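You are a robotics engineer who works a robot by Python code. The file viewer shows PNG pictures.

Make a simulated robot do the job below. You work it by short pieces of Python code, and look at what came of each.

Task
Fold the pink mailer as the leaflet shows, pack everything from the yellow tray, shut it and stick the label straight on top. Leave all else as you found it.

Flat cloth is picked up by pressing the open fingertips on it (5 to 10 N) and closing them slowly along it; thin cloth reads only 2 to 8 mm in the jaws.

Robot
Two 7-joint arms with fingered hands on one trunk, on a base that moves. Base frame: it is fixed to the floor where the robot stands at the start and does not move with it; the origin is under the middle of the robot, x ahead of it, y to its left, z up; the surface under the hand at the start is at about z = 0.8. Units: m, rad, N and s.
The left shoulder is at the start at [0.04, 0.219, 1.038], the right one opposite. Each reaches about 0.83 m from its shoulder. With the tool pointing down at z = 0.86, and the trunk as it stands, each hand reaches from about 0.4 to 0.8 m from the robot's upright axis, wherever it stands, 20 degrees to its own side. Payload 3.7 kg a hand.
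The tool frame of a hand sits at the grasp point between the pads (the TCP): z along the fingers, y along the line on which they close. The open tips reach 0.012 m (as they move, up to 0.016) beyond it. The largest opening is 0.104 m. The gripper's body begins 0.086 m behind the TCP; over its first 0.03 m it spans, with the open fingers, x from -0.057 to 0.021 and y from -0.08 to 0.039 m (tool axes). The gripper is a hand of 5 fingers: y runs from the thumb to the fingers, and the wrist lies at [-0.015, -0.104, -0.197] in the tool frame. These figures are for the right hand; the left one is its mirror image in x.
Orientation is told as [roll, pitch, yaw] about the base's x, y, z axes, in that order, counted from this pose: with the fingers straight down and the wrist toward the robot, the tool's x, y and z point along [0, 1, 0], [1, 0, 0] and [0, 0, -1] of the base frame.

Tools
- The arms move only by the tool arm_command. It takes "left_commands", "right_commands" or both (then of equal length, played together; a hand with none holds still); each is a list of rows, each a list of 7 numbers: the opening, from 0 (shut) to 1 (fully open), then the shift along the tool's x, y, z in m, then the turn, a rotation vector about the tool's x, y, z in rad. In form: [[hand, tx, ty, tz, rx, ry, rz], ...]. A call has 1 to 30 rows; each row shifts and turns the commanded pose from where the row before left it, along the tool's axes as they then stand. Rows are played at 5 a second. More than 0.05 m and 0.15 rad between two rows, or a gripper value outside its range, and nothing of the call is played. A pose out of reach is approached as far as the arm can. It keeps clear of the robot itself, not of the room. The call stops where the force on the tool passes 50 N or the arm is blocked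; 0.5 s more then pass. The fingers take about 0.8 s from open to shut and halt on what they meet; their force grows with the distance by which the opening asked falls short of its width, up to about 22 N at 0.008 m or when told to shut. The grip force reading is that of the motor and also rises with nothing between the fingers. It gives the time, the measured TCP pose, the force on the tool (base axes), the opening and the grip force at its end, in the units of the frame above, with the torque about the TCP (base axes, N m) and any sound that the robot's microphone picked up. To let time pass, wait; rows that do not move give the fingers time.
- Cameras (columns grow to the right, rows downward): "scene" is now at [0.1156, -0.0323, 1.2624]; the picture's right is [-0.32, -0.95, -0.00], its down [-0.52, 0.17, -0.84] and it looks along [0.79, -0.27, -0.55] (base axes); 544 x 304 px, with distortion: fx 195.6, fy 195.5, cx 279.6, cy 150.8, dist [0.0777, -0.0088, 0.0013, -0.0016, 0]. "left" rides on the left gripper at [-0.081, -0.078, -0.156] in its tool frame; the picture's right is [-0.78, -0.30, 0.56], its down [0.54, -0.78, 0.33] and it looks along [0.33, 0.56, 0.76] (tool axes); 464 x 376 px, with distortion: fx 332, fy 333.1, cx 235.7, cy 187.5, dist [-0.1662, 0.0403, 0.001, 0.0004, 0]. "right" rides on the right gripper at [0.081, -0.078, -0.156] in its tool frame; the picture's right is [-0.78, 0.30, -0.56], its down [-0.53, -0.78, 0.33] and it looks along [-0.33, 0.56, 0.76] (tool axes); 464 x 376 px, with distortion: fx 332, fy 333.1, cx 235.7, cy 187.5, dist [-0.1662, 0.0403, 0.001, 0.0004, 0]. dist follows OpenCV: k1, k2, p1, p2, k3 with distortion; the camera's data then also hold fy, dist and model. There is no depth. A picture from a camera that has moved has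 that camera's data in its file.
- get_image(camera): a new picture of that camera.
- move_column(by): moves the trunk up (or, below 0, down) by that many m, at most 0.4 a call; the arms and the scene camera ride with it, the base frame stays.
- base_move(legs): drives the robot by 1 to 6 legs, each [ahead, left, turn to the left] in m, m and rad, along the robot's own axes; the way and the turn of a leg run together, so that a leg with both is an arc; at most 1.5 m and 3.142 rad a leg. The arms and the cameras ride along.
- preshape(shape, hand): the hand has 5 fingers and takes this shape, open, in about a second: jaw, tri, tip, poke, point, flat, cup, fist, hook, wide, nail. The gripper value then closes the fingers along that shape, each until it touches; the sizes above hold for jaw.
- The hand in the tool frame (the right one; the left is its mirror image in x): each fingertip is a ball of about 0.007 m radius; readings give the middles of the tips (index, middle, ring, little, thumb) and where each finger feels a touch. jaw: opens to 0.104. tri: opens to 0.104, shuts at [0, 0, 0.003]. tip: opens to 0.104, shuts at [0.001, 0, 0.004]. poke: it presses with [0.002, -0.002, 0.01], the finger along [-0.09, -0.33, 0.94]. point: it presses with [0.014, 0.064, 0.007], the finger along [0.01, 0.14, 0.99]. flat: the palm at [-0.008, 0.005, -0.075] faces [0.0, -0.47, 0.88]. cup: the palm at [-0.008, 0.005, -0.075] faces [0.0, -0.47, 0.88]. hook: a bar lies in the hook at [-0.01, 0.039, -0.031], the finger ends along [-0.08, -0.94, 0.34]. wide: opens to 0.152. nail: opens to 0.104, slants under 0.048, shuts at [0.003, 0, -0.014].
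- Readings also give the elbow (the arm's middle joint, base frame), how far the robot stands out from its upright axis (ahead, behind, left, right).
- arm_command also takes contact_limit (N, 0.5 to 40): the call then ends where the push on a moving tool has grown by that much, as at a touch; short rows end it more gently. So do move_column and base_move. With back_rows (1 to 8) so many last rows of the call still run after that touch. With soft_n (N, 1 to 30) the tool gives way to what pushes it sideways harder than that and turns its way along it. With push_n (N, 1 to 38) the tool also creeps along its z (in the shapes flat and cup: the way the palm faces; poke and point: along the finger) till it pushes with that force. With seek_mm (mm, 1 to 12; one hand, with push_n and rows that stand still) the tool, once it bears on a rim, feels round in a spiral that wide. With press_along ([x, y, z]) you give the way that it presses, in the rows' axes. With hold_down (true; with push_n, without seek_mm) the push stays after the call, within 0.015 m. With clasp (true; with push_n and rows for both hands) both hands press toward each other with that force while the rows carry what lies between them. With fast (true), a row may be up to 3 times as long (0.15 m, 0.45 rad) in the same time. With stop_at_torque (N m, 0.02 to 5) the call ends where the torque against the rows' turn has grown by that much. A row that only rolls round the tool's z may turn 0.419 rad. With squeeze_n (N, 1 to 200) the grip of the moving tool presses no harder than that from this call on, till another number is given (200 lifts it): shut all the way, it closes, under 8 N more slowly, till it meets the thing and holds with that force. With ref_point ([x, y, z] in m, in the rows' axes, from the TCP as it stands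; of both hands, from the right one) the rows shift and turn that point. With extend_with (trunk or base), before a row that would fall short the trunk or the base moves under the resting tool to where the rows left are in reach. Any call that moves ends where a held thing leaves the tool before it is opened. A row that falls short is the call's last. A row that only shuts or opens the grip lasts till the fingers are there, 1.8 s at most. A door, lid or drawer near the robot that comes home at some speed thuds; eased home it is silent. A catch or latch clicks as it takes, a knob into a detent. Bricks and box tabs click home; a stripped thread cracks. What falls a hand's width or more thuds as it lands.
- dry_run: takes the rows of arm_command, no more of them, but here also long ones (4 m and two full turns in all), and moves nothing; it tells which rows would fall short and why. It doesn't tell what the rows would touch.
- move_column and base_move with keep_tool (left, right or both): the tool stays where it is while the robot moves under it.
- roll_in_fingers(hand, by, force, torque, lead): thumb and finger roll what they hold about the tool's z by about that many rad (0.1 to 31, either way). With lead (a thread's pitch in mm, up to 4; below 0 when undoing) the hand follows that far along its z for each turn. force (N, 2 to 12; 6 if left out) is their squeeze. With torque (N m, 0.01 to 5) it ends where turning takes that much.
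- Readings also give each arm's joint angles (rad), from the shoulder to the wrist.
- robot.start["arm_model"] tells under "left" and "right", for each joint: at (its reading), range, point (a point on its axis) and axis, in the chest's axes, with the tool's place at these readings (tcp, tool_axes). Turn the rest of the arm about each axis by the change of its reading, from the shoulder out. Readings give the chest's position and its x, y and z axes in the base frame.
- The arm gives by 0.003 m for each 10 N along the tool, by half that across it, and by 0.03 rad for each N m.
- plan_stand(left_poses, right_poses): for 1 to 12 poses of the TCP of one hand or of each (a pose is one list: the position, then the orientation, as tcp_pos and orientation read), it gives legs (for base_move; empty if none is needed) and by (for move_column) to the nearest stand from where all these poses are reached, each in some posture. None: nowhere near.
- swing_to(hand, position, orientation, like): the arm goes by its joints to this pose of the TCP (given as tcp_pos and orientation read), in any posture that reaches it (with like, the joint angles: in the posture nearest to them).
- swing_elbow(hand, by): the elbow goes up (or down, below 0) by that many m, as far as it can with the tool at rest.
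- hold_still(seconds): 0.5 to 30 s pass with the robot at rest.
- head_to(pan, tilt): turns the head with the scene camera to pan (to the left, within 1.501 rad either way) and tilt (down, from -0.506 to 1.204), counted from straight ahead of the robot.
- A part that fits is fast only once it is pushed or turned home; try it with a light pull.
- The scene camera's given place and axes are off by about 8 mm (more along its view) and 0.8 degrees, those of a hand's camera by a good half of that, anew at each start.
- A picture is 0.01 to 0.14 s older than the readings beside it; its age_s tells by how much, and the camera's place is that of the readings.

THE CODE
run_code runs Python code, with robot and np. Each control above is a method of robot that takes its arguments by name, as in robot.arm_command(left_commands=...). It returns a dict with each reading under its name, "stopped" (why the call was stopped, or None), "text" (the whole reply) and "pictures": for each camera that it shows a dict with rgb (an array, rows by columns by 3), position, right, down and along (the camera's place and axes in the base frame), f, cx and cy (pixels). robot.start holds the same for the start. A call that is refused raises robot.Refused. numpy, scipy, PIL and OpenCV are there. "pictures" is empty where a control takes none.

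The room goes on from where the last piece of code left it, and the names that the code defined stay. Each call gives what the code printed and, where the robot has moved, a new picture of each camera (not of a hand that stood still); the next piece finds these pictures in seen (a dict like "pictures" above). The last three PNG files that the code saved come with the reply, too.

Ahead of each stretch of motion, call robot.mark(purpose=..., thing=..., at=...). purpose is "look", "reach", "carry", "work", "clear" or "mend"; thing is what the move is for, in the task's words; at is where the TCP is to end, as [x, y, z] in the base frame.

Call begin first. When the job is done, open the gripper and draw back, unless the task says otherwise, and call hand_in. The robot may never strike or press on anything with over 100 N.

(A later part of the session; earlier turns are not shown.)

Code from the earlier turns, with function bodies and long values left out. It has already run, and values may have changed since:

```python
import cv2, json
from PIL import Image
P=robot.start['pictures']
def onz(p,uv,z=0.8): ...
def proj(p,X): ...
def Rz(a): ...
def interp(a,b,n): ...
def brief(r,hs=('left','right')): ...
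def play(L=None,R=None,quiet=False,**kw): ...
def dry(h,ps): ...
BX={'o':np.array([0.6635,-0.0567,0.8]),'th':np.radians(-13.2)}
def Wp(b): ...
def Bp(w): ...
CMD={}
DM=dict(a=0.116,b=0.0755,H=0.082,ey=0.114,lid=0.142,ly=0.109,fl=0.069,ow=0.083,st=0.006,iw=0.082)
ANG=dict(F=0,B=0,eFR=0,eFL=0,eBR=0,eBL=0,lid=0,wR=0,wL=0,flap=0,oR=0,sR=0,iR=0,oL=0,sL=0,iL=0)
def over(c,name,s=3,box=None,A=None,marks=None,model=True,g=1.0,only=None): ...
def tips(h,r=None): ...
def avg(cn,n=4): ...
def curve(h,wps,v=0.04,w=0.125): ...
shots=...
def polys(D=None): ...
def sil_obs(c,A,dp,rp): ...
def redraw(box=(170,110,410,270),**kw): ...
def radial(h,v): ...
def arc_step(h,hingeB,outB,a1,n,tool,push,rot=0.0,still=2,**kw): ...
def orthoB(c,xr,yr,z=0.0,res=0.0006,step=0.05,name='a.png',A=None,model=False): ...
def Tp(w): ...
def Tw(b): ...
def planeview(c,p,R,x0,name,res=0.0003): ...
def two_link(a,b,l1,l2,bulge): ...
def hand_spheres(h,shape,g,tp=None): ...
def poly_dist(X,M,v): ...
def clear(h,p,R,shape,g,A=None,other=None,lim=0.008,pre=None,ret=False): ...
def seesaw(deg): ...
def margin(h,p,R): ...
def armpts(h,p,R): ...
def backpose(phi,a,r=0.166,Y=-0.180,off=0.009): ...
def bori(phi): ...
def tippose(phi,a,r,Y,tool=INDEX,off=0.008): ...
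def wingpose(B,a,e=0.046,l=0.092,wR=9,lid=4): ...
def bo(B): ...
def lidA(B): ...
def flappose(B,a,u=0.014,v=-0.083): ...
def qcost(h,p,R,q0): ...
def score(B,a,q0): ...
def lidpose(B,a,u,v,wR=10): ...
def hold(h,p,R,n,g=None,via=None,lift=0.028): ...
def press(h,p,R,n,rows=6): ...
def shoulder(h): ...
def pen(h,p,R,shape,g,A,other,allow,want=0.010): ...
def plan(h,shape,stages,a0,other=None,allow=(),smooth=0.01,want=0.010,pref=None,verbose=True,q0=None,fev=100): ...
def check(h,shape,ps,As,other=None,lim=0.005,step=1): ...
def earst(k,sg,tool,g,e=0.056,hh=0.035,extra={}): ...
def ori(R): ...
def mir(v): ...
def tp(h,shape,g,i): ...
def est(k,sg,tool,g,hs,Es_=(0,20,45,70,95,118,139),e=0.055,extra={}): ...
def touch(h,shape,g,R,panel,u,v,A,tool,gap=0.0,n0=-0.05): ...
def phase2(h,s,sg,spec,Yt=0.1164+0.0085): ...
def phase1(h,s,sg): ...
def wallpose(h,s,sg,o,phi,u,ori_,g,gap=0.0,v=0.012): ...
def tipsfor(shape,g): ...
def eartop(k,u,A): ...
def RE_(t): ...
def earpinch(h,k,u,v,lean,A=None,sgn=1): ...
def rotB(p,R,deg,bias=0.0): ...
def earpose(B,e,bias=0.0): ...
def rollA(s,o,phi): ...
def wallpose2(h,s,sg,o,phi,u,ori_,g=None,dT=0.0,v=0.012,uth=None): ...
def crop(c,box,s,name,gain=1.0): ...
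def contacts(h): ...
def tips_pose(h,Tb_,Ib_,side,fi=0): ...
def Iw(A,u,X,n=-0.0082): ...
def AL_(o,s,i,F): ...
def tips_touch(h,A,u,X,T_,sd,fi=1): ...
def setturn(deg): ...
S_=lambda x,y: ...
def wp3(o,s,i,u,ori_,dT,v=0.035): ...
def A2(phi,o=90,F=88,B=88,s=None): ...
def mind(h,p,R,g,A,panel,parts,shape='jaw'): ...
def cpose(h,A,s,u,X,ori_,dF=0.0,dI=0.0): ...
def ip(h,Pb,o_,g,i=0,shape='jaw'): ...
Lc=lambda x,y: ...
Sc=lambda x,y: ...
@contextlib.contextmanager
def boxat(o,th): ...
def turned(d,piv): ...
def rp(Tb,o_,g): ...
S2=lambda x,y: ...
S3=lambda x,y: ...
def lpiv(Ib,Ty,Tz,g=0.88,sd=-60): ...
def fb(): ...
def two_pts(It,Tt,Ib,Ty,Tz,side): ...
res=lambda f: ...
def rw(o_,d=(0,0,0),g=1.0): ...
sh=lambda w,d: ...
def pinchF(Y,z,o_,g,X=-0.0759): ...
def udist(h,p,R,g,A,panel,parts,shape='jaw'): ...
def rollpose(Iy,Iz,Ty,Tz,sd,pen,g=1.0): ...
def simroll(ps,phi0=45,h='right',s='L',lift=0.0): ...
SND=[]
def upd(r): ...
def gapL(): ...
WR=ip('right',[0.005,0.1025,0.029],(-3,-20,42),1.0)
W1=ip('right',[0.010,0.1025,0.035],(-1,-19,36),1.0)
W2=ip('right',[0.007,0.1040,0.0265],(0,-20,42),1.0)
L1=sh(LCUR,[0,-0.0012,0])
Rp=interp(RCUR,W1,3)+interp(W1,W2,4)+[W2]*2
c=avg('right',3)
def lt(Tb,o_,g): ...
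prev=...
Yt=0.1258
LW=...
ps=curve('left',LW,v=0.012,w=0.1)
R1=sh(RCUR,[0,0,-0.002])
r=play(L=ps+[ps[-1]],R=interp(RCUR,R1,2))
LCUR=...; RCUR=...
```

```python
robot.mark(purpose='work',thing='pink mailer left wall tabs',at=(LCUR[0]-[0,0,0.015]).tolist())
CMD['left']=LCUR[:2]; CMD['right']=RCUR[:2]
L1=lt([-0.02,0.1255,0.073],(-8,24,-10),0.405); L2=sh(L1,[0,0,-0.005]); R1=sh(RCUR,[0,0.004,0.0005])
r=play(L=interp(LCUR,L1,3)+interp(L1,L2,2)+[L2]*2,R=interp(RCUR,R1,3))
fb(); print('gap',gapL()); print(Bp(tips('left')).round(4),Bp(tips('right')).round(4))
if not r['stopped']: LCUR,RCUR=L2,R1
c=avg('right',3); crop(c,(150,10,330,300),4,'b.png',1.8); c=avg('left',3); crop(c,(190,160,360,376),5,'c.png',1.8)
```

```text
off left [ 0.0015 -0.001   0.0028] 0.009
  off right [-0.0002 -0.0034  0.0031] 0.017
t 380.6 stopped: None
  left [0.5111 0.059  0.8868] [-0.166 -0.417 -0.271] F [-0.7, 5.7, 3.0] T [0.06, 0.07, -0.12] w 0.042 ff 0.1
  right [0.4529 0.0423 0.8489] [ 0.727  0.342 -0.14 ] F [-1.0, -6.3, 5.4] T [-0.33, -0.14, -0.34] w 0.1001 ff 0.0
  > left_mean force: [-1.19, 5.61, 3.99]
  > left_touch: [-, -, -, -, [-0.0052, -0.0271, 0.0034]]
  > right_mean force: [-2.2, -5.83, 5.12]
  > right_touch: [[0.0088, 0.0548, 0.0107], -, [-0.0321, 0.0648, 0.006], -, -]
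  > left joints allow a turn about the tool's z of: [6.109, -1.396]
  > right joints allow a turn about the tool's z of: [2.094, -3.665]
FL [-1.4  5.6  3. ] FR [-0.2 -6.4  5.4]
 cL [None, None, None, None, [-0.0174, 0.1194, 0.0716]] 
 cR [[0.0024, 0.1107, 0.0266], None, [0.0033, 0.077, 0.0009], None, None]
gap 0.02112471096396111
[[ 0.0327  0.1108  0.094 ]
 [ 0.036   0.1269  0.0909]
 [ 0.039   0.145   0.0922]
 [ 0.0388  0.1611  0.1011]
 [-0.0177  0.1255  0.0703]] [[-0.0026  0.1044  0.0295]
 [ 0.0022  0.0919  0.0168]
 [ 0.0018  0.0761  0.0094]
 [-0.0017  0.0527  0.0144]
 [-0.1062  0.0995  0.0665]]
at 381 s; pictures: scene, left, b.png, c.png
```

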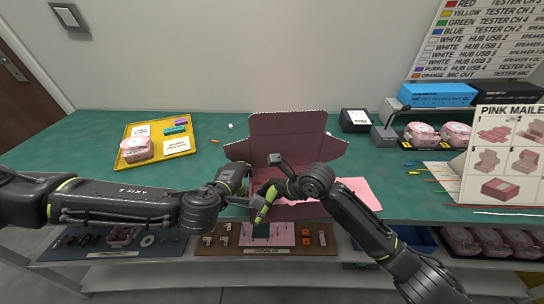

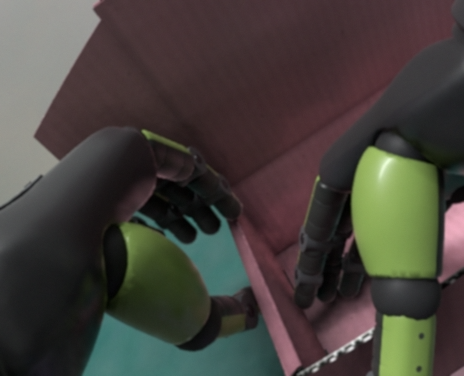

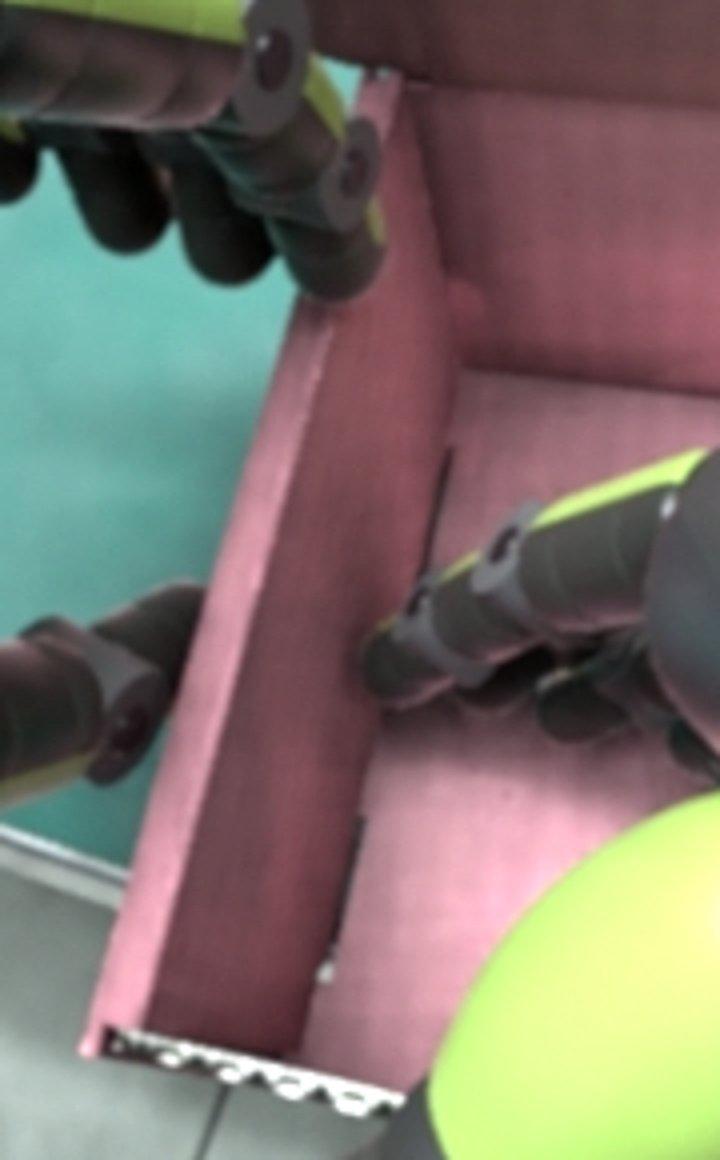

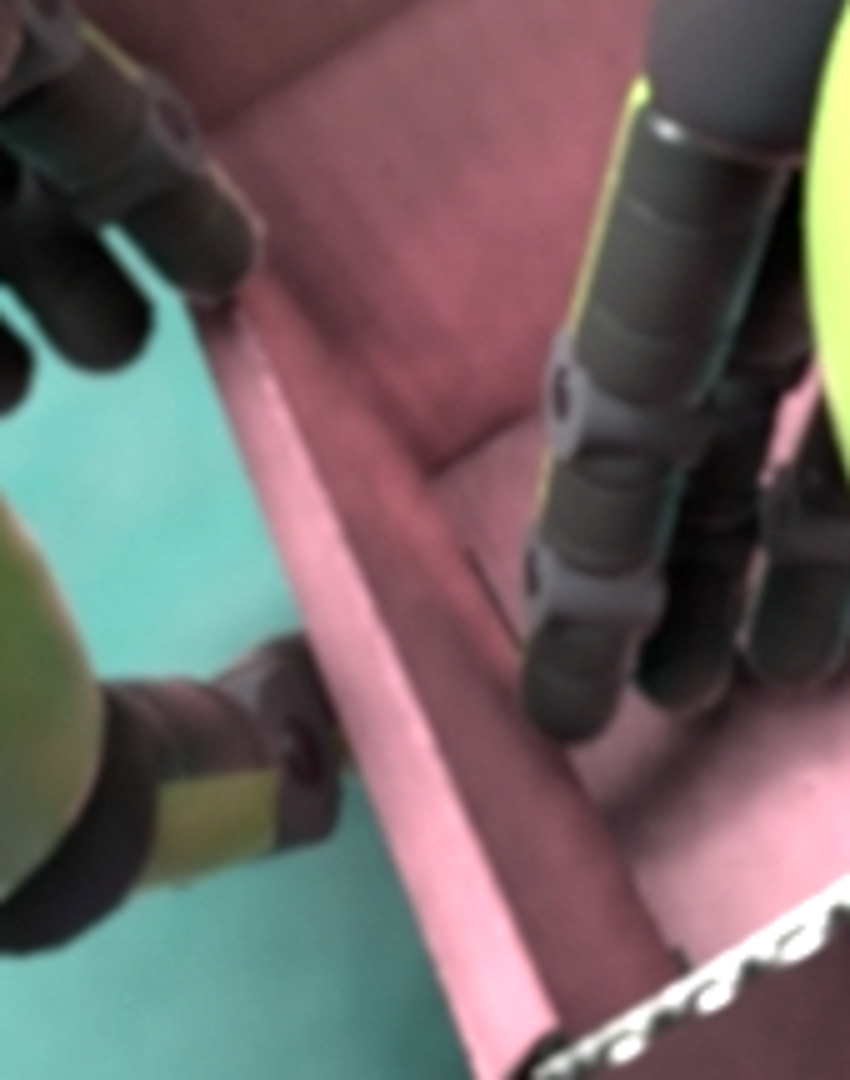

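```python
for k in range(3):
    CMD['left']=LCUR[:2]
    L2=sh(LCUR,[0,0.0003,-0.004])
    r=play(L=interp(LCUR,L2,2)+[L2]*2,quiet=True); LCUR=L2
    fb(); print(Bp(tips('left')).round(4)[[0,1,4]].tolist(),r['stopped'],r.get('left_mean force'))
    if SND or r['stopped'] or r['left_force'][2]>22: break
print(r['text'])
c=avg('right',3); crop(c,(150,10,330,300),4,'b.png',1.8)
```

```text
FL [-0.7  2.6  6.7] FR [ 0.5 -6.2  3.7]
 cL [[0.039, 0.112, 0.0857], None, None, None, [-0.0165, 0.1179, 0.0696]] 
 cR [[0.0029, 0.1115, 0.0275], None, [0.0038, 0.0777, 0.0014], None, None]
[[0.0342, 0.1089, 0.0927], [0.0369, 0.1254, 0.0898], [-0.0166, 0.124, 0.0687]] None [-0.5, 3.73, 6.32]
FL [-0.7  2.  13.1] FR [ 1.  -5.5  3.3]
 cL [[0.0393, 0.1115, 0.086], None, None, None, [-0.0165, 0.119, 0.0675]] 
 cR [[0.0025, 0.1121, 0.0275], None, [0.0007, 0.0778, 0.0014], None, None]
[[0.0339, 0.1094, 0.0918], [0.0367, 0.1259, 0.0887], [-0.0166, 0.1248, 0.0671]] None [-1.1, 3.02, 11.74]
FL [ 0.1  2.8 17.2] FR [-1.9 -6.2  1.7]
 cL [[0.0387, 0.1115, 0.0858], None, None, None, [-0.0172, 0.1202, 0.0664]] 
 cR [[0.0011, 0.1104, 0.0266], None, [0.0001, 0.0769, 0.0005], None, None]
[[0.0333, 0.1091, 0.0915], [0.0362, 0.1256, 0.0885], [-0.0169, 0.1247, 0.0664]] None [-1.23, 3.46, 17.13]
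t: 384.5
left_tcp_pos: [0.5113, 0.0579, 0.8837]
left_orientation: [-0.169, -0.442, -0.28]
left_force: [0.5, 2.8, 17.2]
left_mean force: [-1.23, 3.46, 17.13]
left_torque: [-0.07, -0.31, -0.34]
left_grip_width: 0.0414
left_finger_force: 0.1
left_shape: jaw
left_fingertips: [[-0.0066, 0.029, 0.0041], [0.0104, 0.028, 0.0041], [0.0283, 0.0288, 0.0001], [0.0424, 0.0301, -0.0116], [0.001, -0.0288, 0.0033]]
left_touch: [[-0.0022, 0.031, 0.0107], -, -, -, [-0.0034, -0.0284, 0.0042]]
left_joint angles: [1.464, 0.782, -1.904, 2.272, 0.093, -1.258, 1.878]
left_elbow: [0.3933, 0.4331, 1.0962]
right_tcp_pos: [0.4505, 0.0419, 0.8479]
right_orientation: [0.731, 0.342, -0.14]
right_force: [-2.7, -5.9, 1.7]
right_mean force: [-1.78, -5.78, 3.39]
right_torque: [-0.11, -0.15, -0.35]
right_grip_width: 0.1007
right_finger_force: 0.1
right_shape: jaw
right_fingertips: [[0.0063, 0.0509, 0.0055], [-0.0113, 0.0582, 0.0051], [-0.0282, 0.0604, 0.0], [-0.0429, 0.0559, -0.0185], [0.0, -0.0607, 0.0012]]
right_touch: [[0.01, 0.0554, 0.0101], -, [-0.0315, 0.0637, 0.0061], -, -]
right_joint angles: [0.586, 0.271, -0.745, 1.916, 0.742, -1.407, 1.25]
right_elbow: [0.1774, -0.256, 0.8787]
left joints allow a turn about the tool's z of: [6.109, -1.396]
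trunk travel left (down, up): [-0.362, 0.11]
robot x, y, heading: [0.0265, 0.0752, -0.227]
stands out: [0.523, 0.368, 0.5, 0.361]
chest position: [0.0275, 0.0774, 1.1255]
chest axes: [[0.9738, -0.2273, 0.0006], [0.2273, 0.9738, 0.0003], [-0.0007, -0.0001, 1.0]]
head pan, tilt: [-0.002, 0.721]
at 385 s; pictures: scene, left, b.png
```

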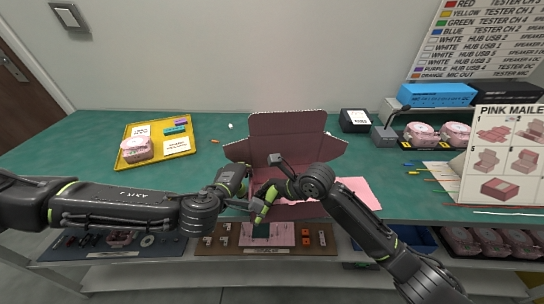

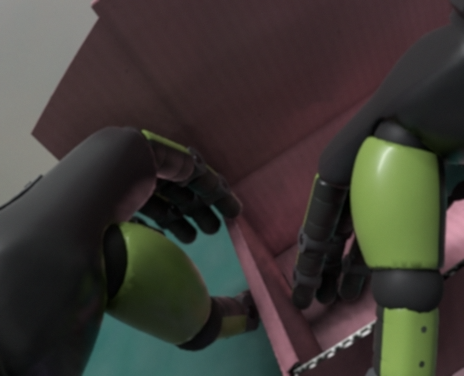

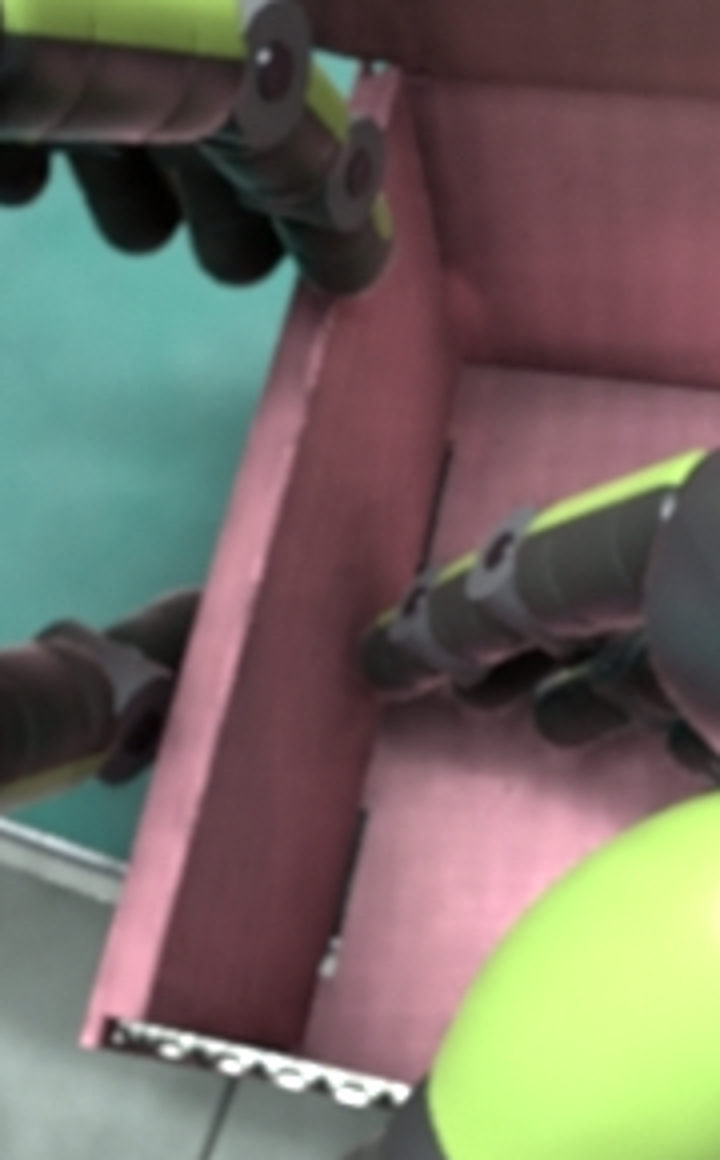

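```python
cr=avg('right',8); cl=avg('left',8)
crop(cr,(160,190,270,290),10,'b.png',2.2); crop(cl,(255,250,350,376),8,'c.png',2.2)
print(Bp(cr['position']),Bp(cl['position']))
# rectified view of the base plane along the left wall
def rect(c,X0,X1,Y0,Y1,z,s=12000,gain=2.0):
    xs=np.arange(X1,X0,-1/s); ys=np.arange(Y1,Y0,-1/s); XX,YY=np.meshgrid(xs,ys,indexing='ij')
    P_=BX['o']+np.c_[XX.ravel(),YY.ravel(),np.full(XX.size,z)]@Rz(BX['th']).T
    uv=proj(c,P_).reshape(XX.shape+(2,)).astype(np.float32)
    im=cv2.remap(np.clip(c['rgb'].astype(np.float32)*gain,0,255),uv[...,0],uv[...,1],cv2.INTER_CUBIC)
    return np.clip(im,0,255).astype(np.uint8)
a=rect(cr,-0.08,0.08,0.095,0.125,0.0024,7000); b=rect(cl,-0.08,0.08,0.095,0.125,0.0024,7000)
a2=rect(cr,-0.08,0.08,0.098,0.128,0.087,7000); b2=rect(cl,-0.08,0.08,0.098,0.128,0.087,7000)
Image.fromarray(np.hstack([a,b,a2,b2])).save('a.png')
```

```text
[-0.0719  0.0524  0.2386] [-0.1382  0.0878  0.1997]
at 385 s; pictures: b.png, c.png, a.png
```

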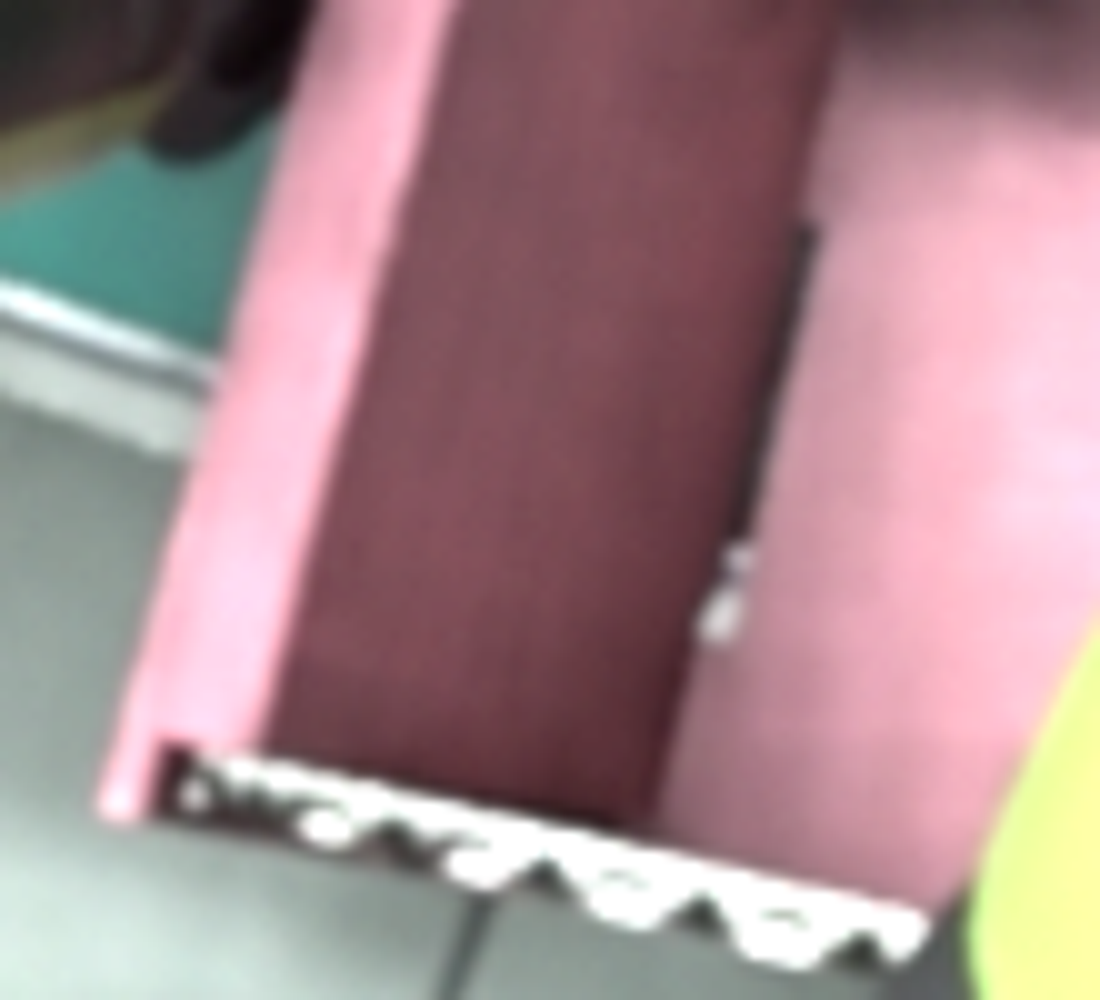

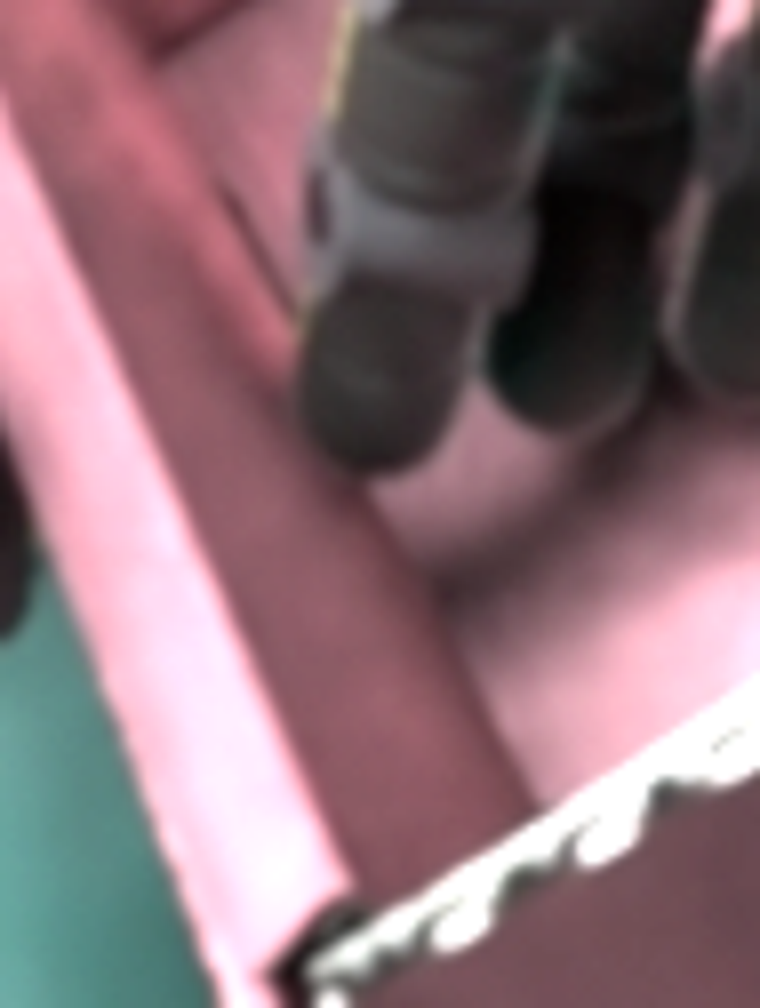

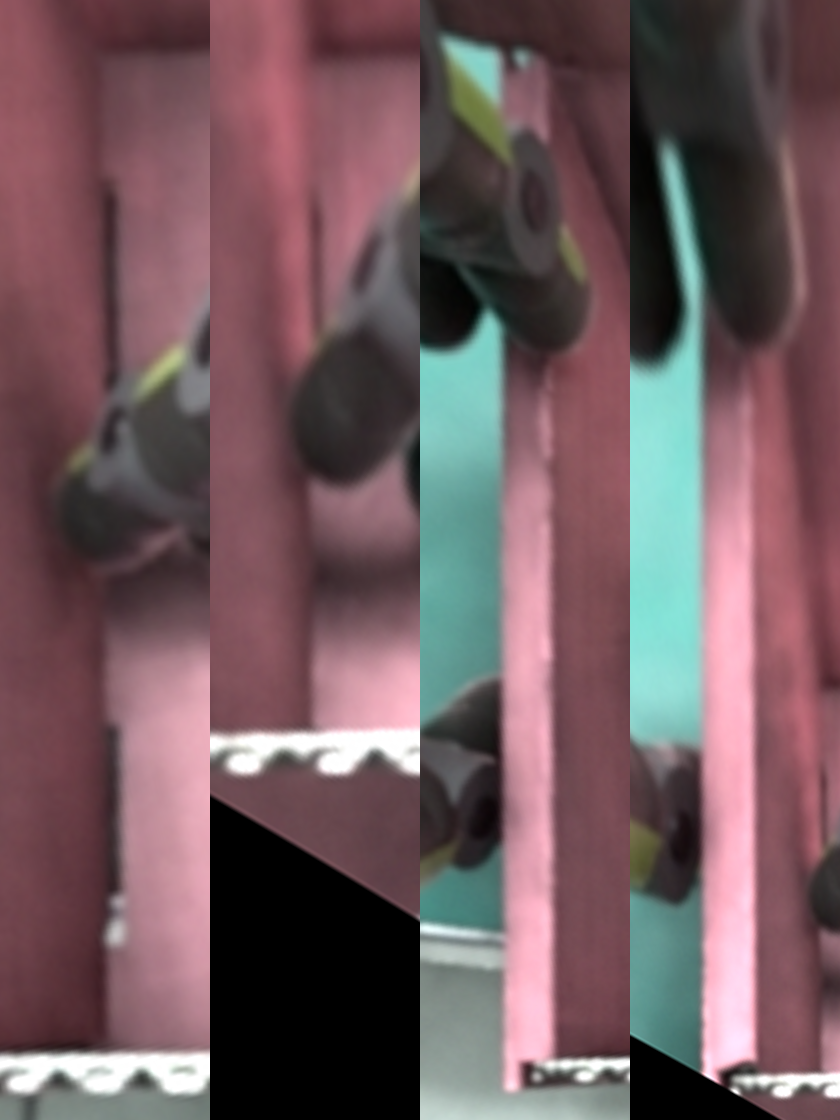

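```python
found=[]
def scan(nm,o,d=0):
    if isinstance(o,dict):
        if 'rgb' in o and 'position' in o:
            if o['f']>250: found.append((nm,o))
        elif d<2:
            for k,v in o.items(): scan(nm+'.'+str(k),v,d+1)
    elif isinstance(o,(list,tuple)) and d<2 and len(o)<40:
        for i,v in enumerate(o): scan(nm+'[%d]'%i,v,d+1)
for k,v in list(globals().items()):
    if k not in('found',) and not k.startswith('__'): scan(k,v)
ids=set(); F2=[]
for n,o in found:
    if id(o) not in ids: ids.add(id(o)); F2.append((n,o))
print([n for n,_ in F2])
W=5; ims=[cv2.resize(o['rgb'],(280,227)) for _,o in F2[:25]]
while len(ims)%W: ims.append(np.zeros((227,280,3),np.uint8))
Image.fromarray(np.vstack([np.hstack(ims[i:i+W]) for i in range(0,len(ims),W)]).astype(np.uint8)).save('a.png')
```

```text
['seen.right', 'seen.left', 'P.right', 'P.left', 'c', 'pts[5][0]', 'pts[9][0]', 'LEAF', 'R5', 'L7', 'R7', 'views[7][1]', 'views[8][1]', 'views[10][1]', 'C.right', 'C.left', 'cr', 'cl']
at 385 s; pictures: a.png
```

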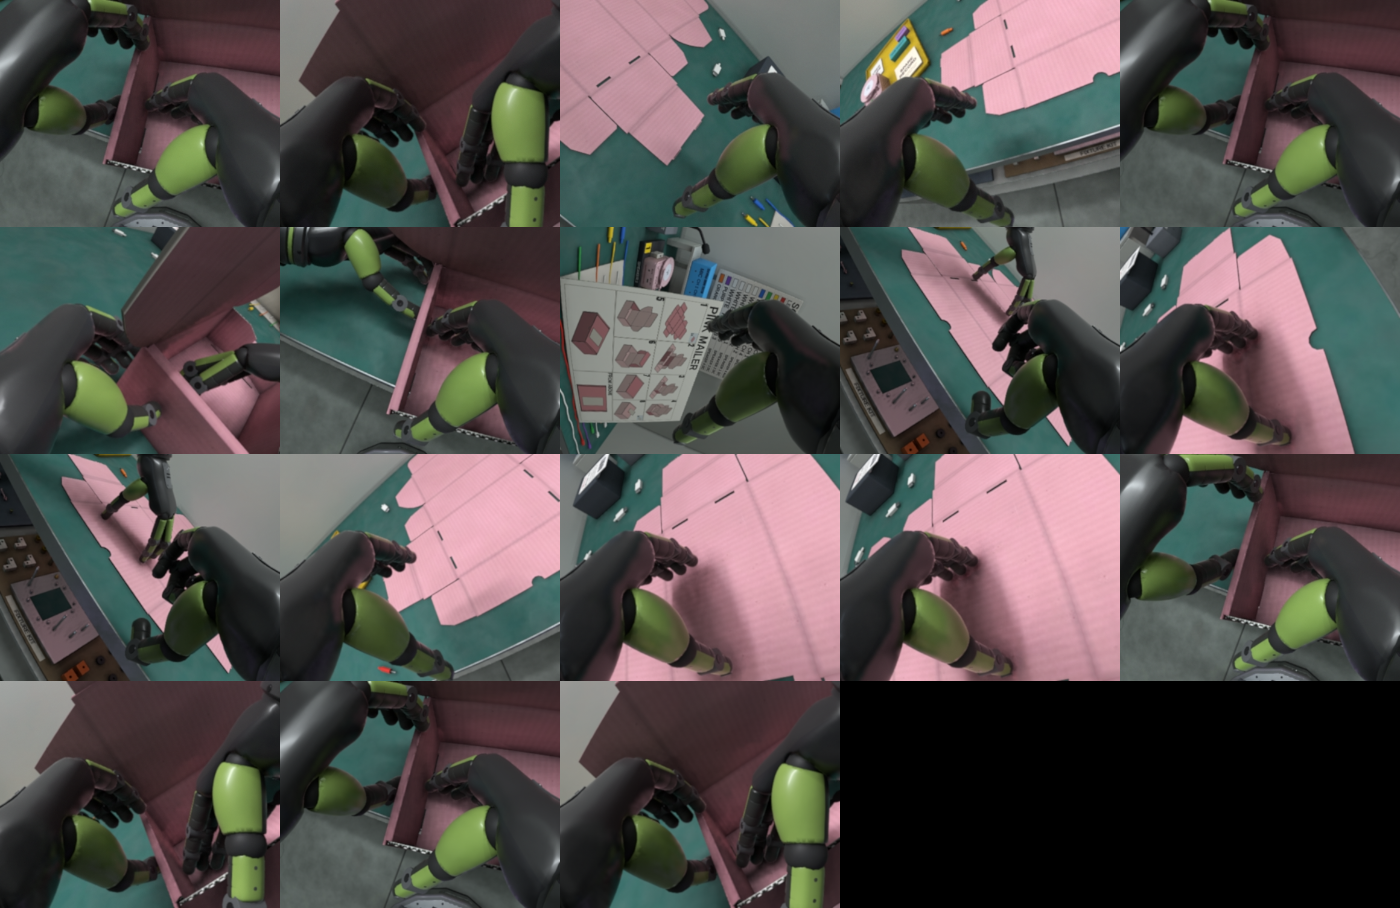

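```python
c0=P['right']
pa=onz(c0,(60,90),0.8043); pb=onz(c0,(128,53),0.8043); print(pa,pb)
pa=np.ravel(pa); pb=np.ravel(pb); d=pb-pa; th=np.arctan2(d[1],d[0]); o=(pa+pb)/2; o[2]=0.8019
with boxat(o,th):
    print(Bp(c0['position']))
    a=rect(c0,-0.09,0.09,-0.2,0.02,0.0024,5500,1.1); b=rect(c0,-0.08,0.08,-0.02,0.02,0.0024,7000,1.1); t_=rect(c0,-0.08,0.08,-0.195,-0.155,0.0024,7000,1.1)
Image.fromarray(a).save('a.png'); Image.fromarray(np.hstack([b,t_])).save('b.png')
```

```text
[[ 0.6371 -0.1191  0.8043]] [[ 0.739  -0.1466  0.8043]]
[-0.2302 -0.1412  0.3218]
at 385 s; pictures: a.png, b.png
```

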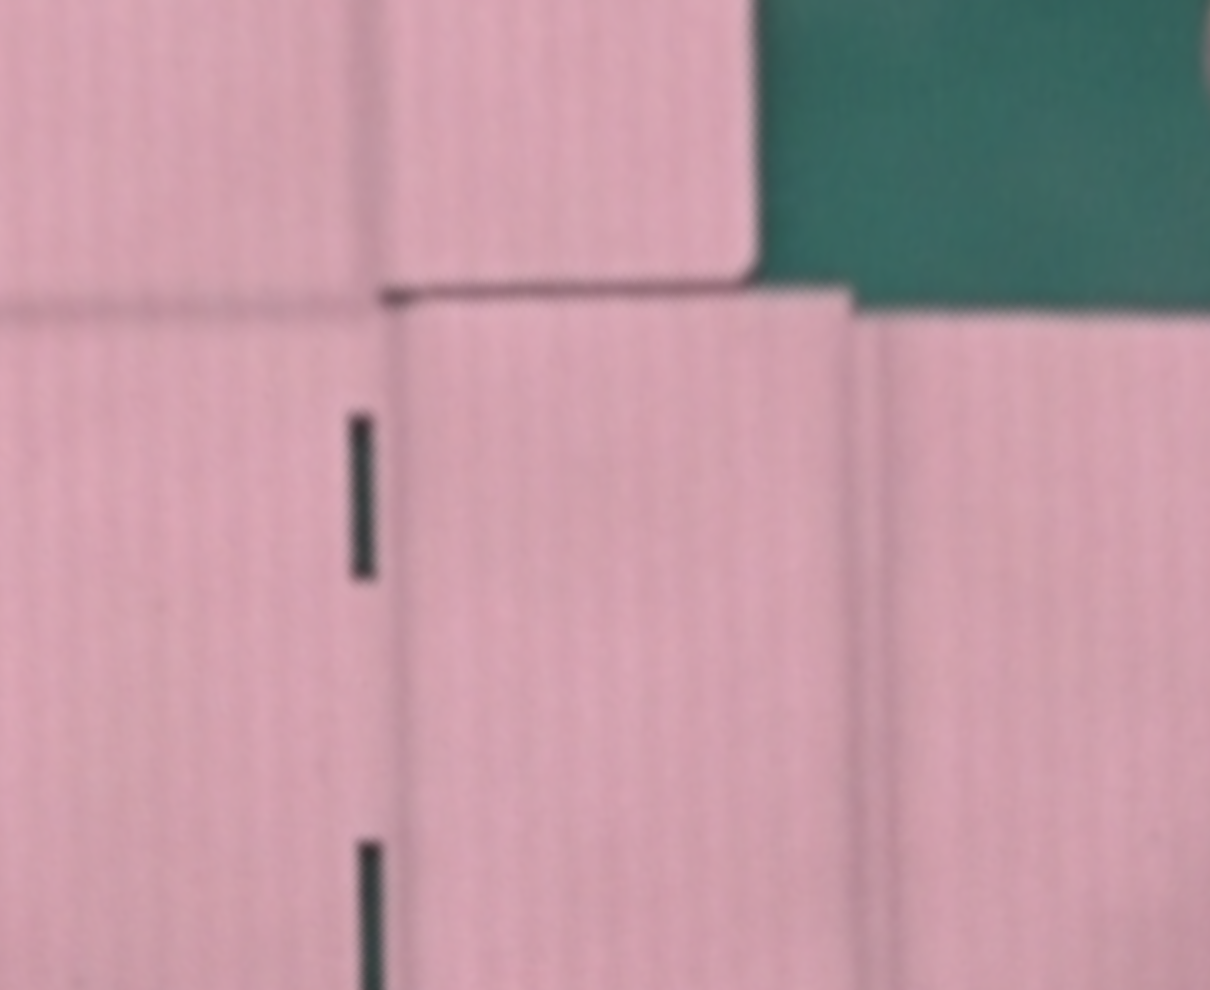

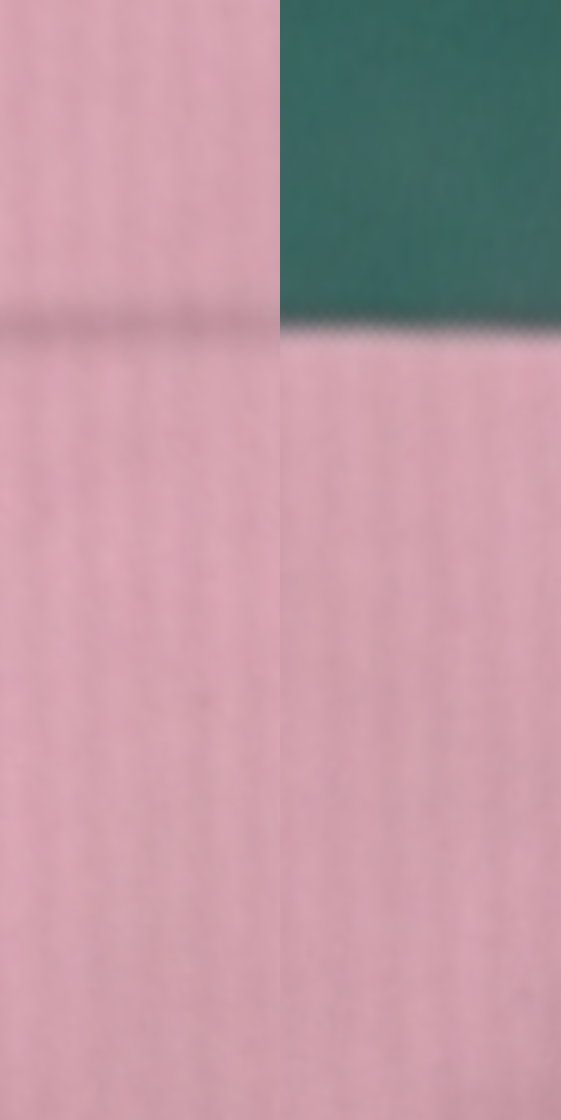

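```python
with boxat(o,th):
    s1=Wp([0.09-495/5500,0.02-362/5500,0]); s2=Wp([0.09-925/5500,0.02-371/5500,0])
d=s1-s2; th2=np.arctan2(d[1],d[0]); o2=(s1+s2)/2
with boxat(o2,th2):
    a=rect(c0,-0.09,0.09,-0.2,0.02,0.0024,5500,1.1)
    pr=rect(c0,0.03,0.05,-0.2,0.015,0.0024,4000,1.0).astype(float).mean(0)
    pr2=rect(c0,-0.015,0.015,-0.2,0.015,0.0024,4000,1.0).astype(float).mean(0)
Image.fromarray(a).save('a.png')
ys=0.015-np.arange(len(pr))/4000
import matplotlib; matplotlib.use('Agg'); import matplotlib.pyplot as plt
fig,ax=plt.subplots(1,3,figsize=(15,5))
for a_,(l,h_) in zip(ax,[(-15,10),(-105,-80),(-195,-165)]):
    m=(ys*1000>l)&(ys*1000<h_); a_.plot(ys[m]*1000,pr[m,0]); a_.plot(ys[m]*1000,pr2[m,0]); a_.grid()
fig.savefig('b.png')
```

```text
Traceback (most recent call last):
  File "code204", line 10, in <module>
    import matplotlib; matplotlib.use('Agg'); import matplotlib.pyplot as plt
    ^^^^^^^^^^^^^^^^^
ModuleNotFoundError: No module named 'matplotlib'
at 385 s; pictures: a.png
```

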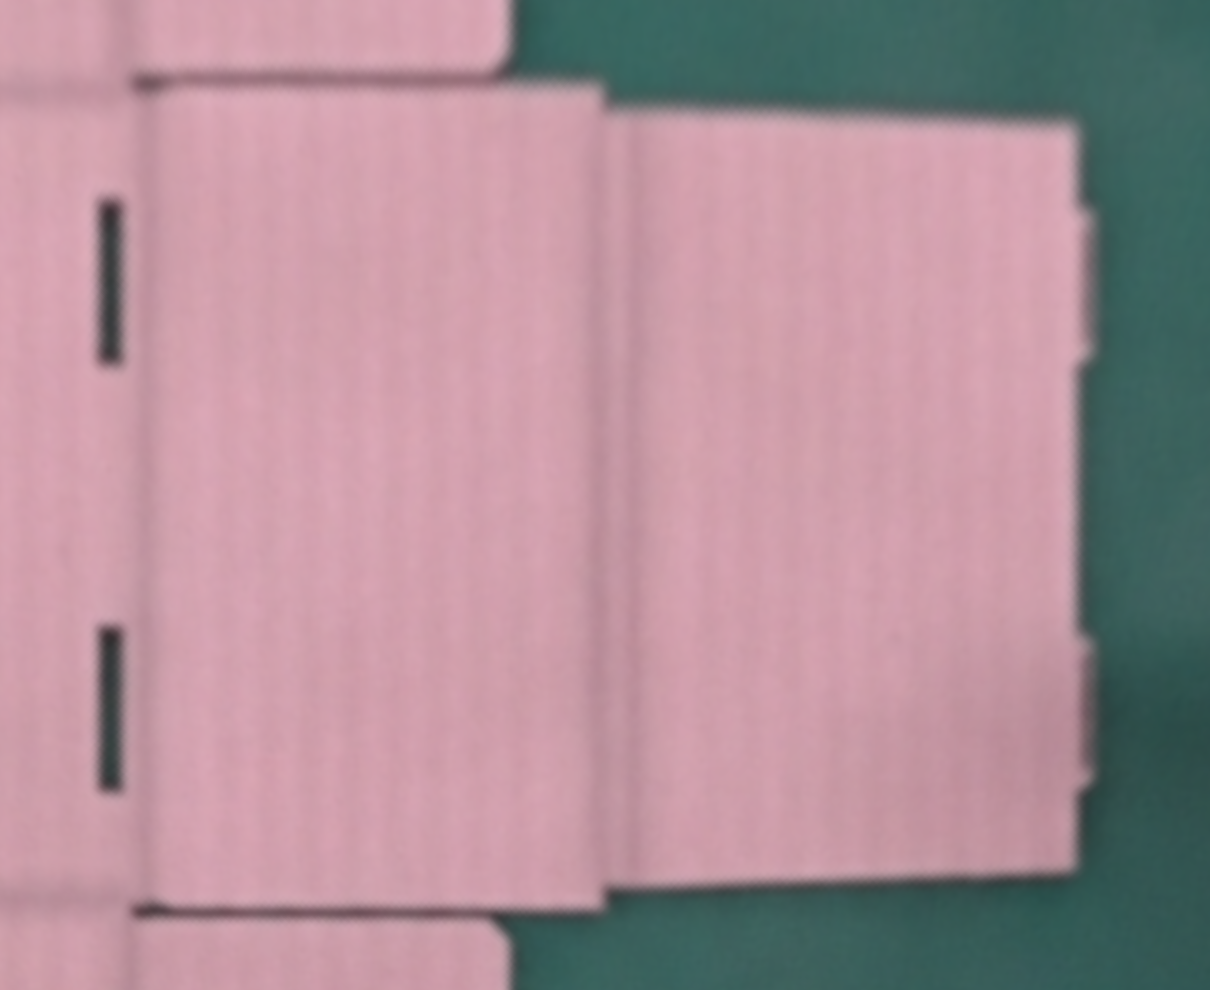

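```python
for k in range(2):
    CMD['left']=LCUR[:2]
    L2=sh(LCUR,[0,0.0007,-0.004])
    r=play(L=interp(LCUR,L2,2)+[L2]*2,quiet=True); LCUR=L2
    fb(); print(Bp(tips('left')).round(4)[[0,1,4]].tolist(),r['stopped'],r.get('left_mean force'))
    if SND or r['stopped'] or r['left_force'][2]>27: break
brief(r); print([k for k in r.keys()])
cr=avg('right',6); cl=avg('left',6)
a=rect(cr,-0.08,0.08,0.095,0.125,0.0024,7000); b=rect(cl,-0.08,0.08,0.095,0.125,0.0024,7000)
a2=rect(cr,-0.08,0.08,0.098,0.128,0.087,7000); b2=rect(cl,-0.08,0.08,0.098,0.128,0.087,7000)
Image.fromarray(np.hstack([a,b,a2,b2])).save('a.png')
```

```text
FL [-1.2  3.  21.2] FR [-0.7 -4.8  3.6]
 cL [[0.0391, 0.1123, 0.0851], None, None, None, [-0.0145, 0.1201, 0.0669]] 
 cR [[0.0009, 0.1103, 0.0267], None, [-0.0002, 0.0781, 0.0003], None, None]
[[0.0351, 0.1097, 0.0918], [0.038, 0.1262, 0.0888], [-0.015, 0.1252, 0.0663]] None [-1.32, 3.59, 20.77]
  SOUND> heard: click, click
FL [-1.7  1.3 23.2] FR [-0.5 -5.2  1.9]
 cL [[0.0401, 0.1118, 0.0841], None, None, None, [-0.015, 0.1209, 0.0647]] 
 cR [[0.0022, 0.1107, 0.0256], None, [-0.0001, 0.077, 0.0009], None, [-0.0812, 0.0774, 0.081]]
[[0.0346, 0.1097, 0.09], [0.0376, 0.1261, 0.087], [-0.0153, 0.1253, 0.0643]] None [-1.23, 2.29, 24.3]
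t 387.3 stopped: None
  left [0.5128 0.0583 0.8819] [-0.171 -0.452 -0.282] F [-1.5, 1.5, 23.2] T [0.0, -0.38, -0.43] w 0.0426 ff 0.0
  right [0.4502 0.042  0.8476] [ 0.73   0.344 -0.139] F [-1.1, -5.1, 1.9] T [-0.19, -0.07, -0.25] w 0.1001 ff 0.0
  > left_mean force: [-1.23, 2.29, 24.3]
  > left_touch: [[-0.0024, 0.031, 0.011], -, -, -, [-0.0032, -0.0277, 0.0041]]
  > right_mean force: [-0.57, -5.02, 2.1]
  > right_touch: [[0.0101, 0.057, 0.0102], -, [-0.031, 0.0637, 0.0055], -, [0.0005, -0.0397, -0.0308]]
  > left joints allow a turn about the tool's z of: [5.934, -1.396]
  > heard: click, click
['stopped', 'text', 't', 'left_tcp_pos', 'left_orientation', 'left_force', 'left_mean force', 'left_torque', 'left_grip_width', 'left_finger_force', 'left_shape', 'left_fingertips', 'left_touch', 'left_joint angles', 'left_elbow', 'right_tcp_pos', 'right_orientation', 'right_force', 'right_mean force', 'right_torque', 'right_grip_width', 'right_finger_force', 'right_shape', 'right_fingertips', 'right_touch', 'right_joint angles', 'right_elbow', "left joints allow a turn about the tool's z of", 'trunk travel left (down, up)', 'robot x, y, heading', 'stands out', 'chest position', 'chest axes', 'head pan, tilt', 'heard', 'pictures']
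at 387 s; pictures: scene, a.png
```

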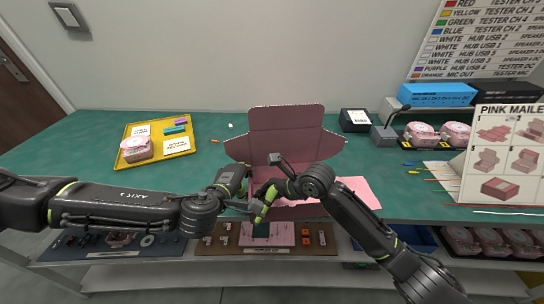

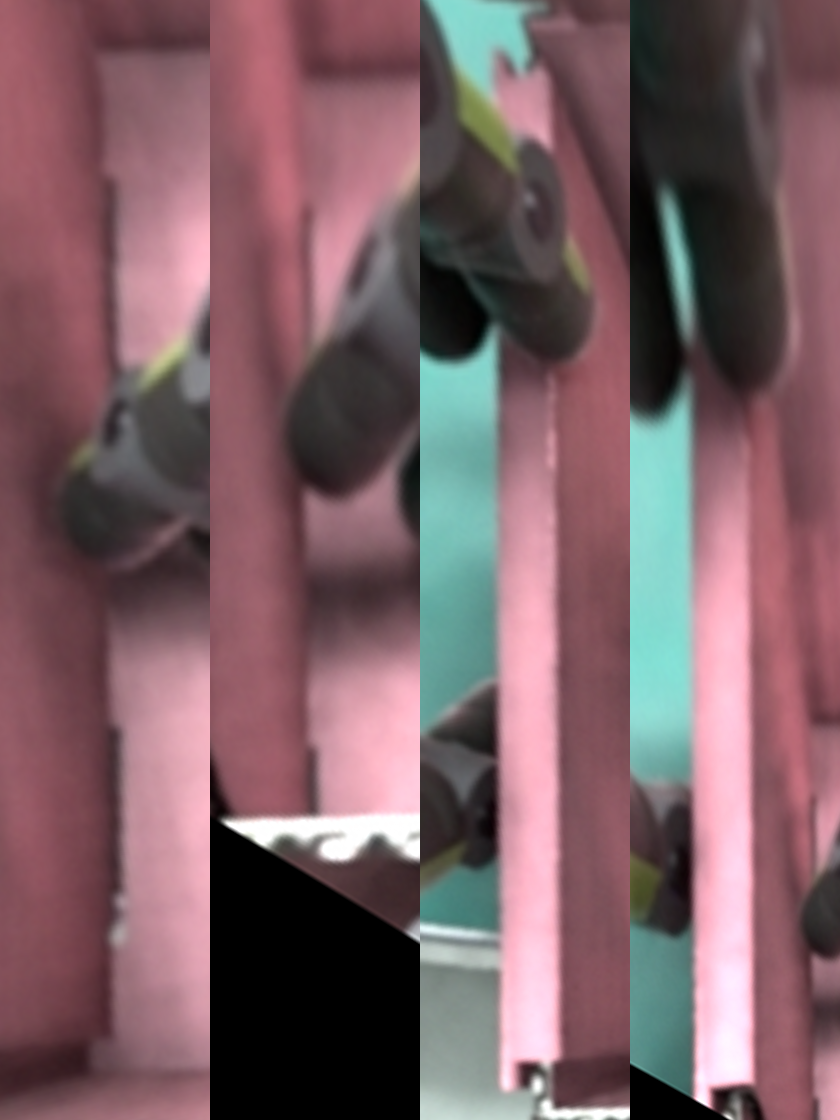

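```python
DM['ow']=0.0830; DM['st']=0.0066; DM['iw']=0.0815
ANG.update(oL=90,sL=90,iL=90,F=86,B=86)
CMD['left']=LCUR[:2]; CMD['right']=RCUR[:2]
Ic=Bp(LCUR[0]+LCUR[1]@tp('left','jaw',0.405,0)); print(Ic,ori(LCUR[1]))
L1=ip('left',[Ic[0]+0.001,0.1115,Ic[2]+0.0145],(-15,24,-9),0.405)
R1=ip('right',[0.003,0.096,0.034],(0,-20,40),1.0); R2=ip('right',[-0.01,0.05,0.05],(0,-15,25),1.0); R3=ip('right',[-0.035,-0.03,0.05],(0,-8,8),1.0)
ps=curve('right',[R1,R2,R3],v=0.02,w=0.1)
for x in ps[1::2]: print(clear('right',x[0],x[1],'jaw',1.0,other=(L1[0],L1[1],'jaw',0.405)))
robot.mark(purpose='reach',thing='pink mailer front wall',at=R3[0].tolist())
r=play(L=[LCUR]*2+interp(LCUR,L1,5),R=ps)
fb(); print(Bp(tips('left')).round(4)[[0,1,4]].tolist())
if not r['stopped']: LCUR,RCUR=L1,R3
shots(box=(170,100,410,260))
```

```text
[0.0308 0.1145 0.0713] [ -8.  24. -10.]




  off left [ 0.0027 -0.0016  0.0049] 0.012
  off right [ 0.0007 -0.0016  0.0032] 0.012
t 390.1 stopped: None
  left [0.515  0.0604 0.8835] [-0.152 -0.43  -0.388] F [2.4, -0.3, 5.8] T [-0.05, -0.11, 0.06] w 0.0407 ff 0.1
  right [ 0.393  -0.087   0.8659] [ 0.143  0.145 -0.134] F [0.2, -0.2, 0.3] T [0.0, -0.03, -0.02] w 0.1017 ff 0.1
  > left_touch: [[-0.0022, 0.0266, 0.0102], [0.0067, 0.0279, 0.011], -, -, -]
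  > left joints allow a turn about the tool's z of: [5.934, -1.571]
  > right joints allow a turn about the tool's z of: [1.571, -4.189]
FL [ 2.4 -0.   5.8] FR [ 0.2 -0.2  0.3]
 cL [[0.0369, 0.1125, 0.0838], [0.0412, 0.1203, 0.0824], None, None, None] 
 cR None
[[0.0329, 0.1102, 0.0896], [0.04, 0.1255, 0.0881], [-0.0123, 0.1294, 0.0676]]
at 390 s; pictures: scene, right, left, a.png, b.png, c.png
```

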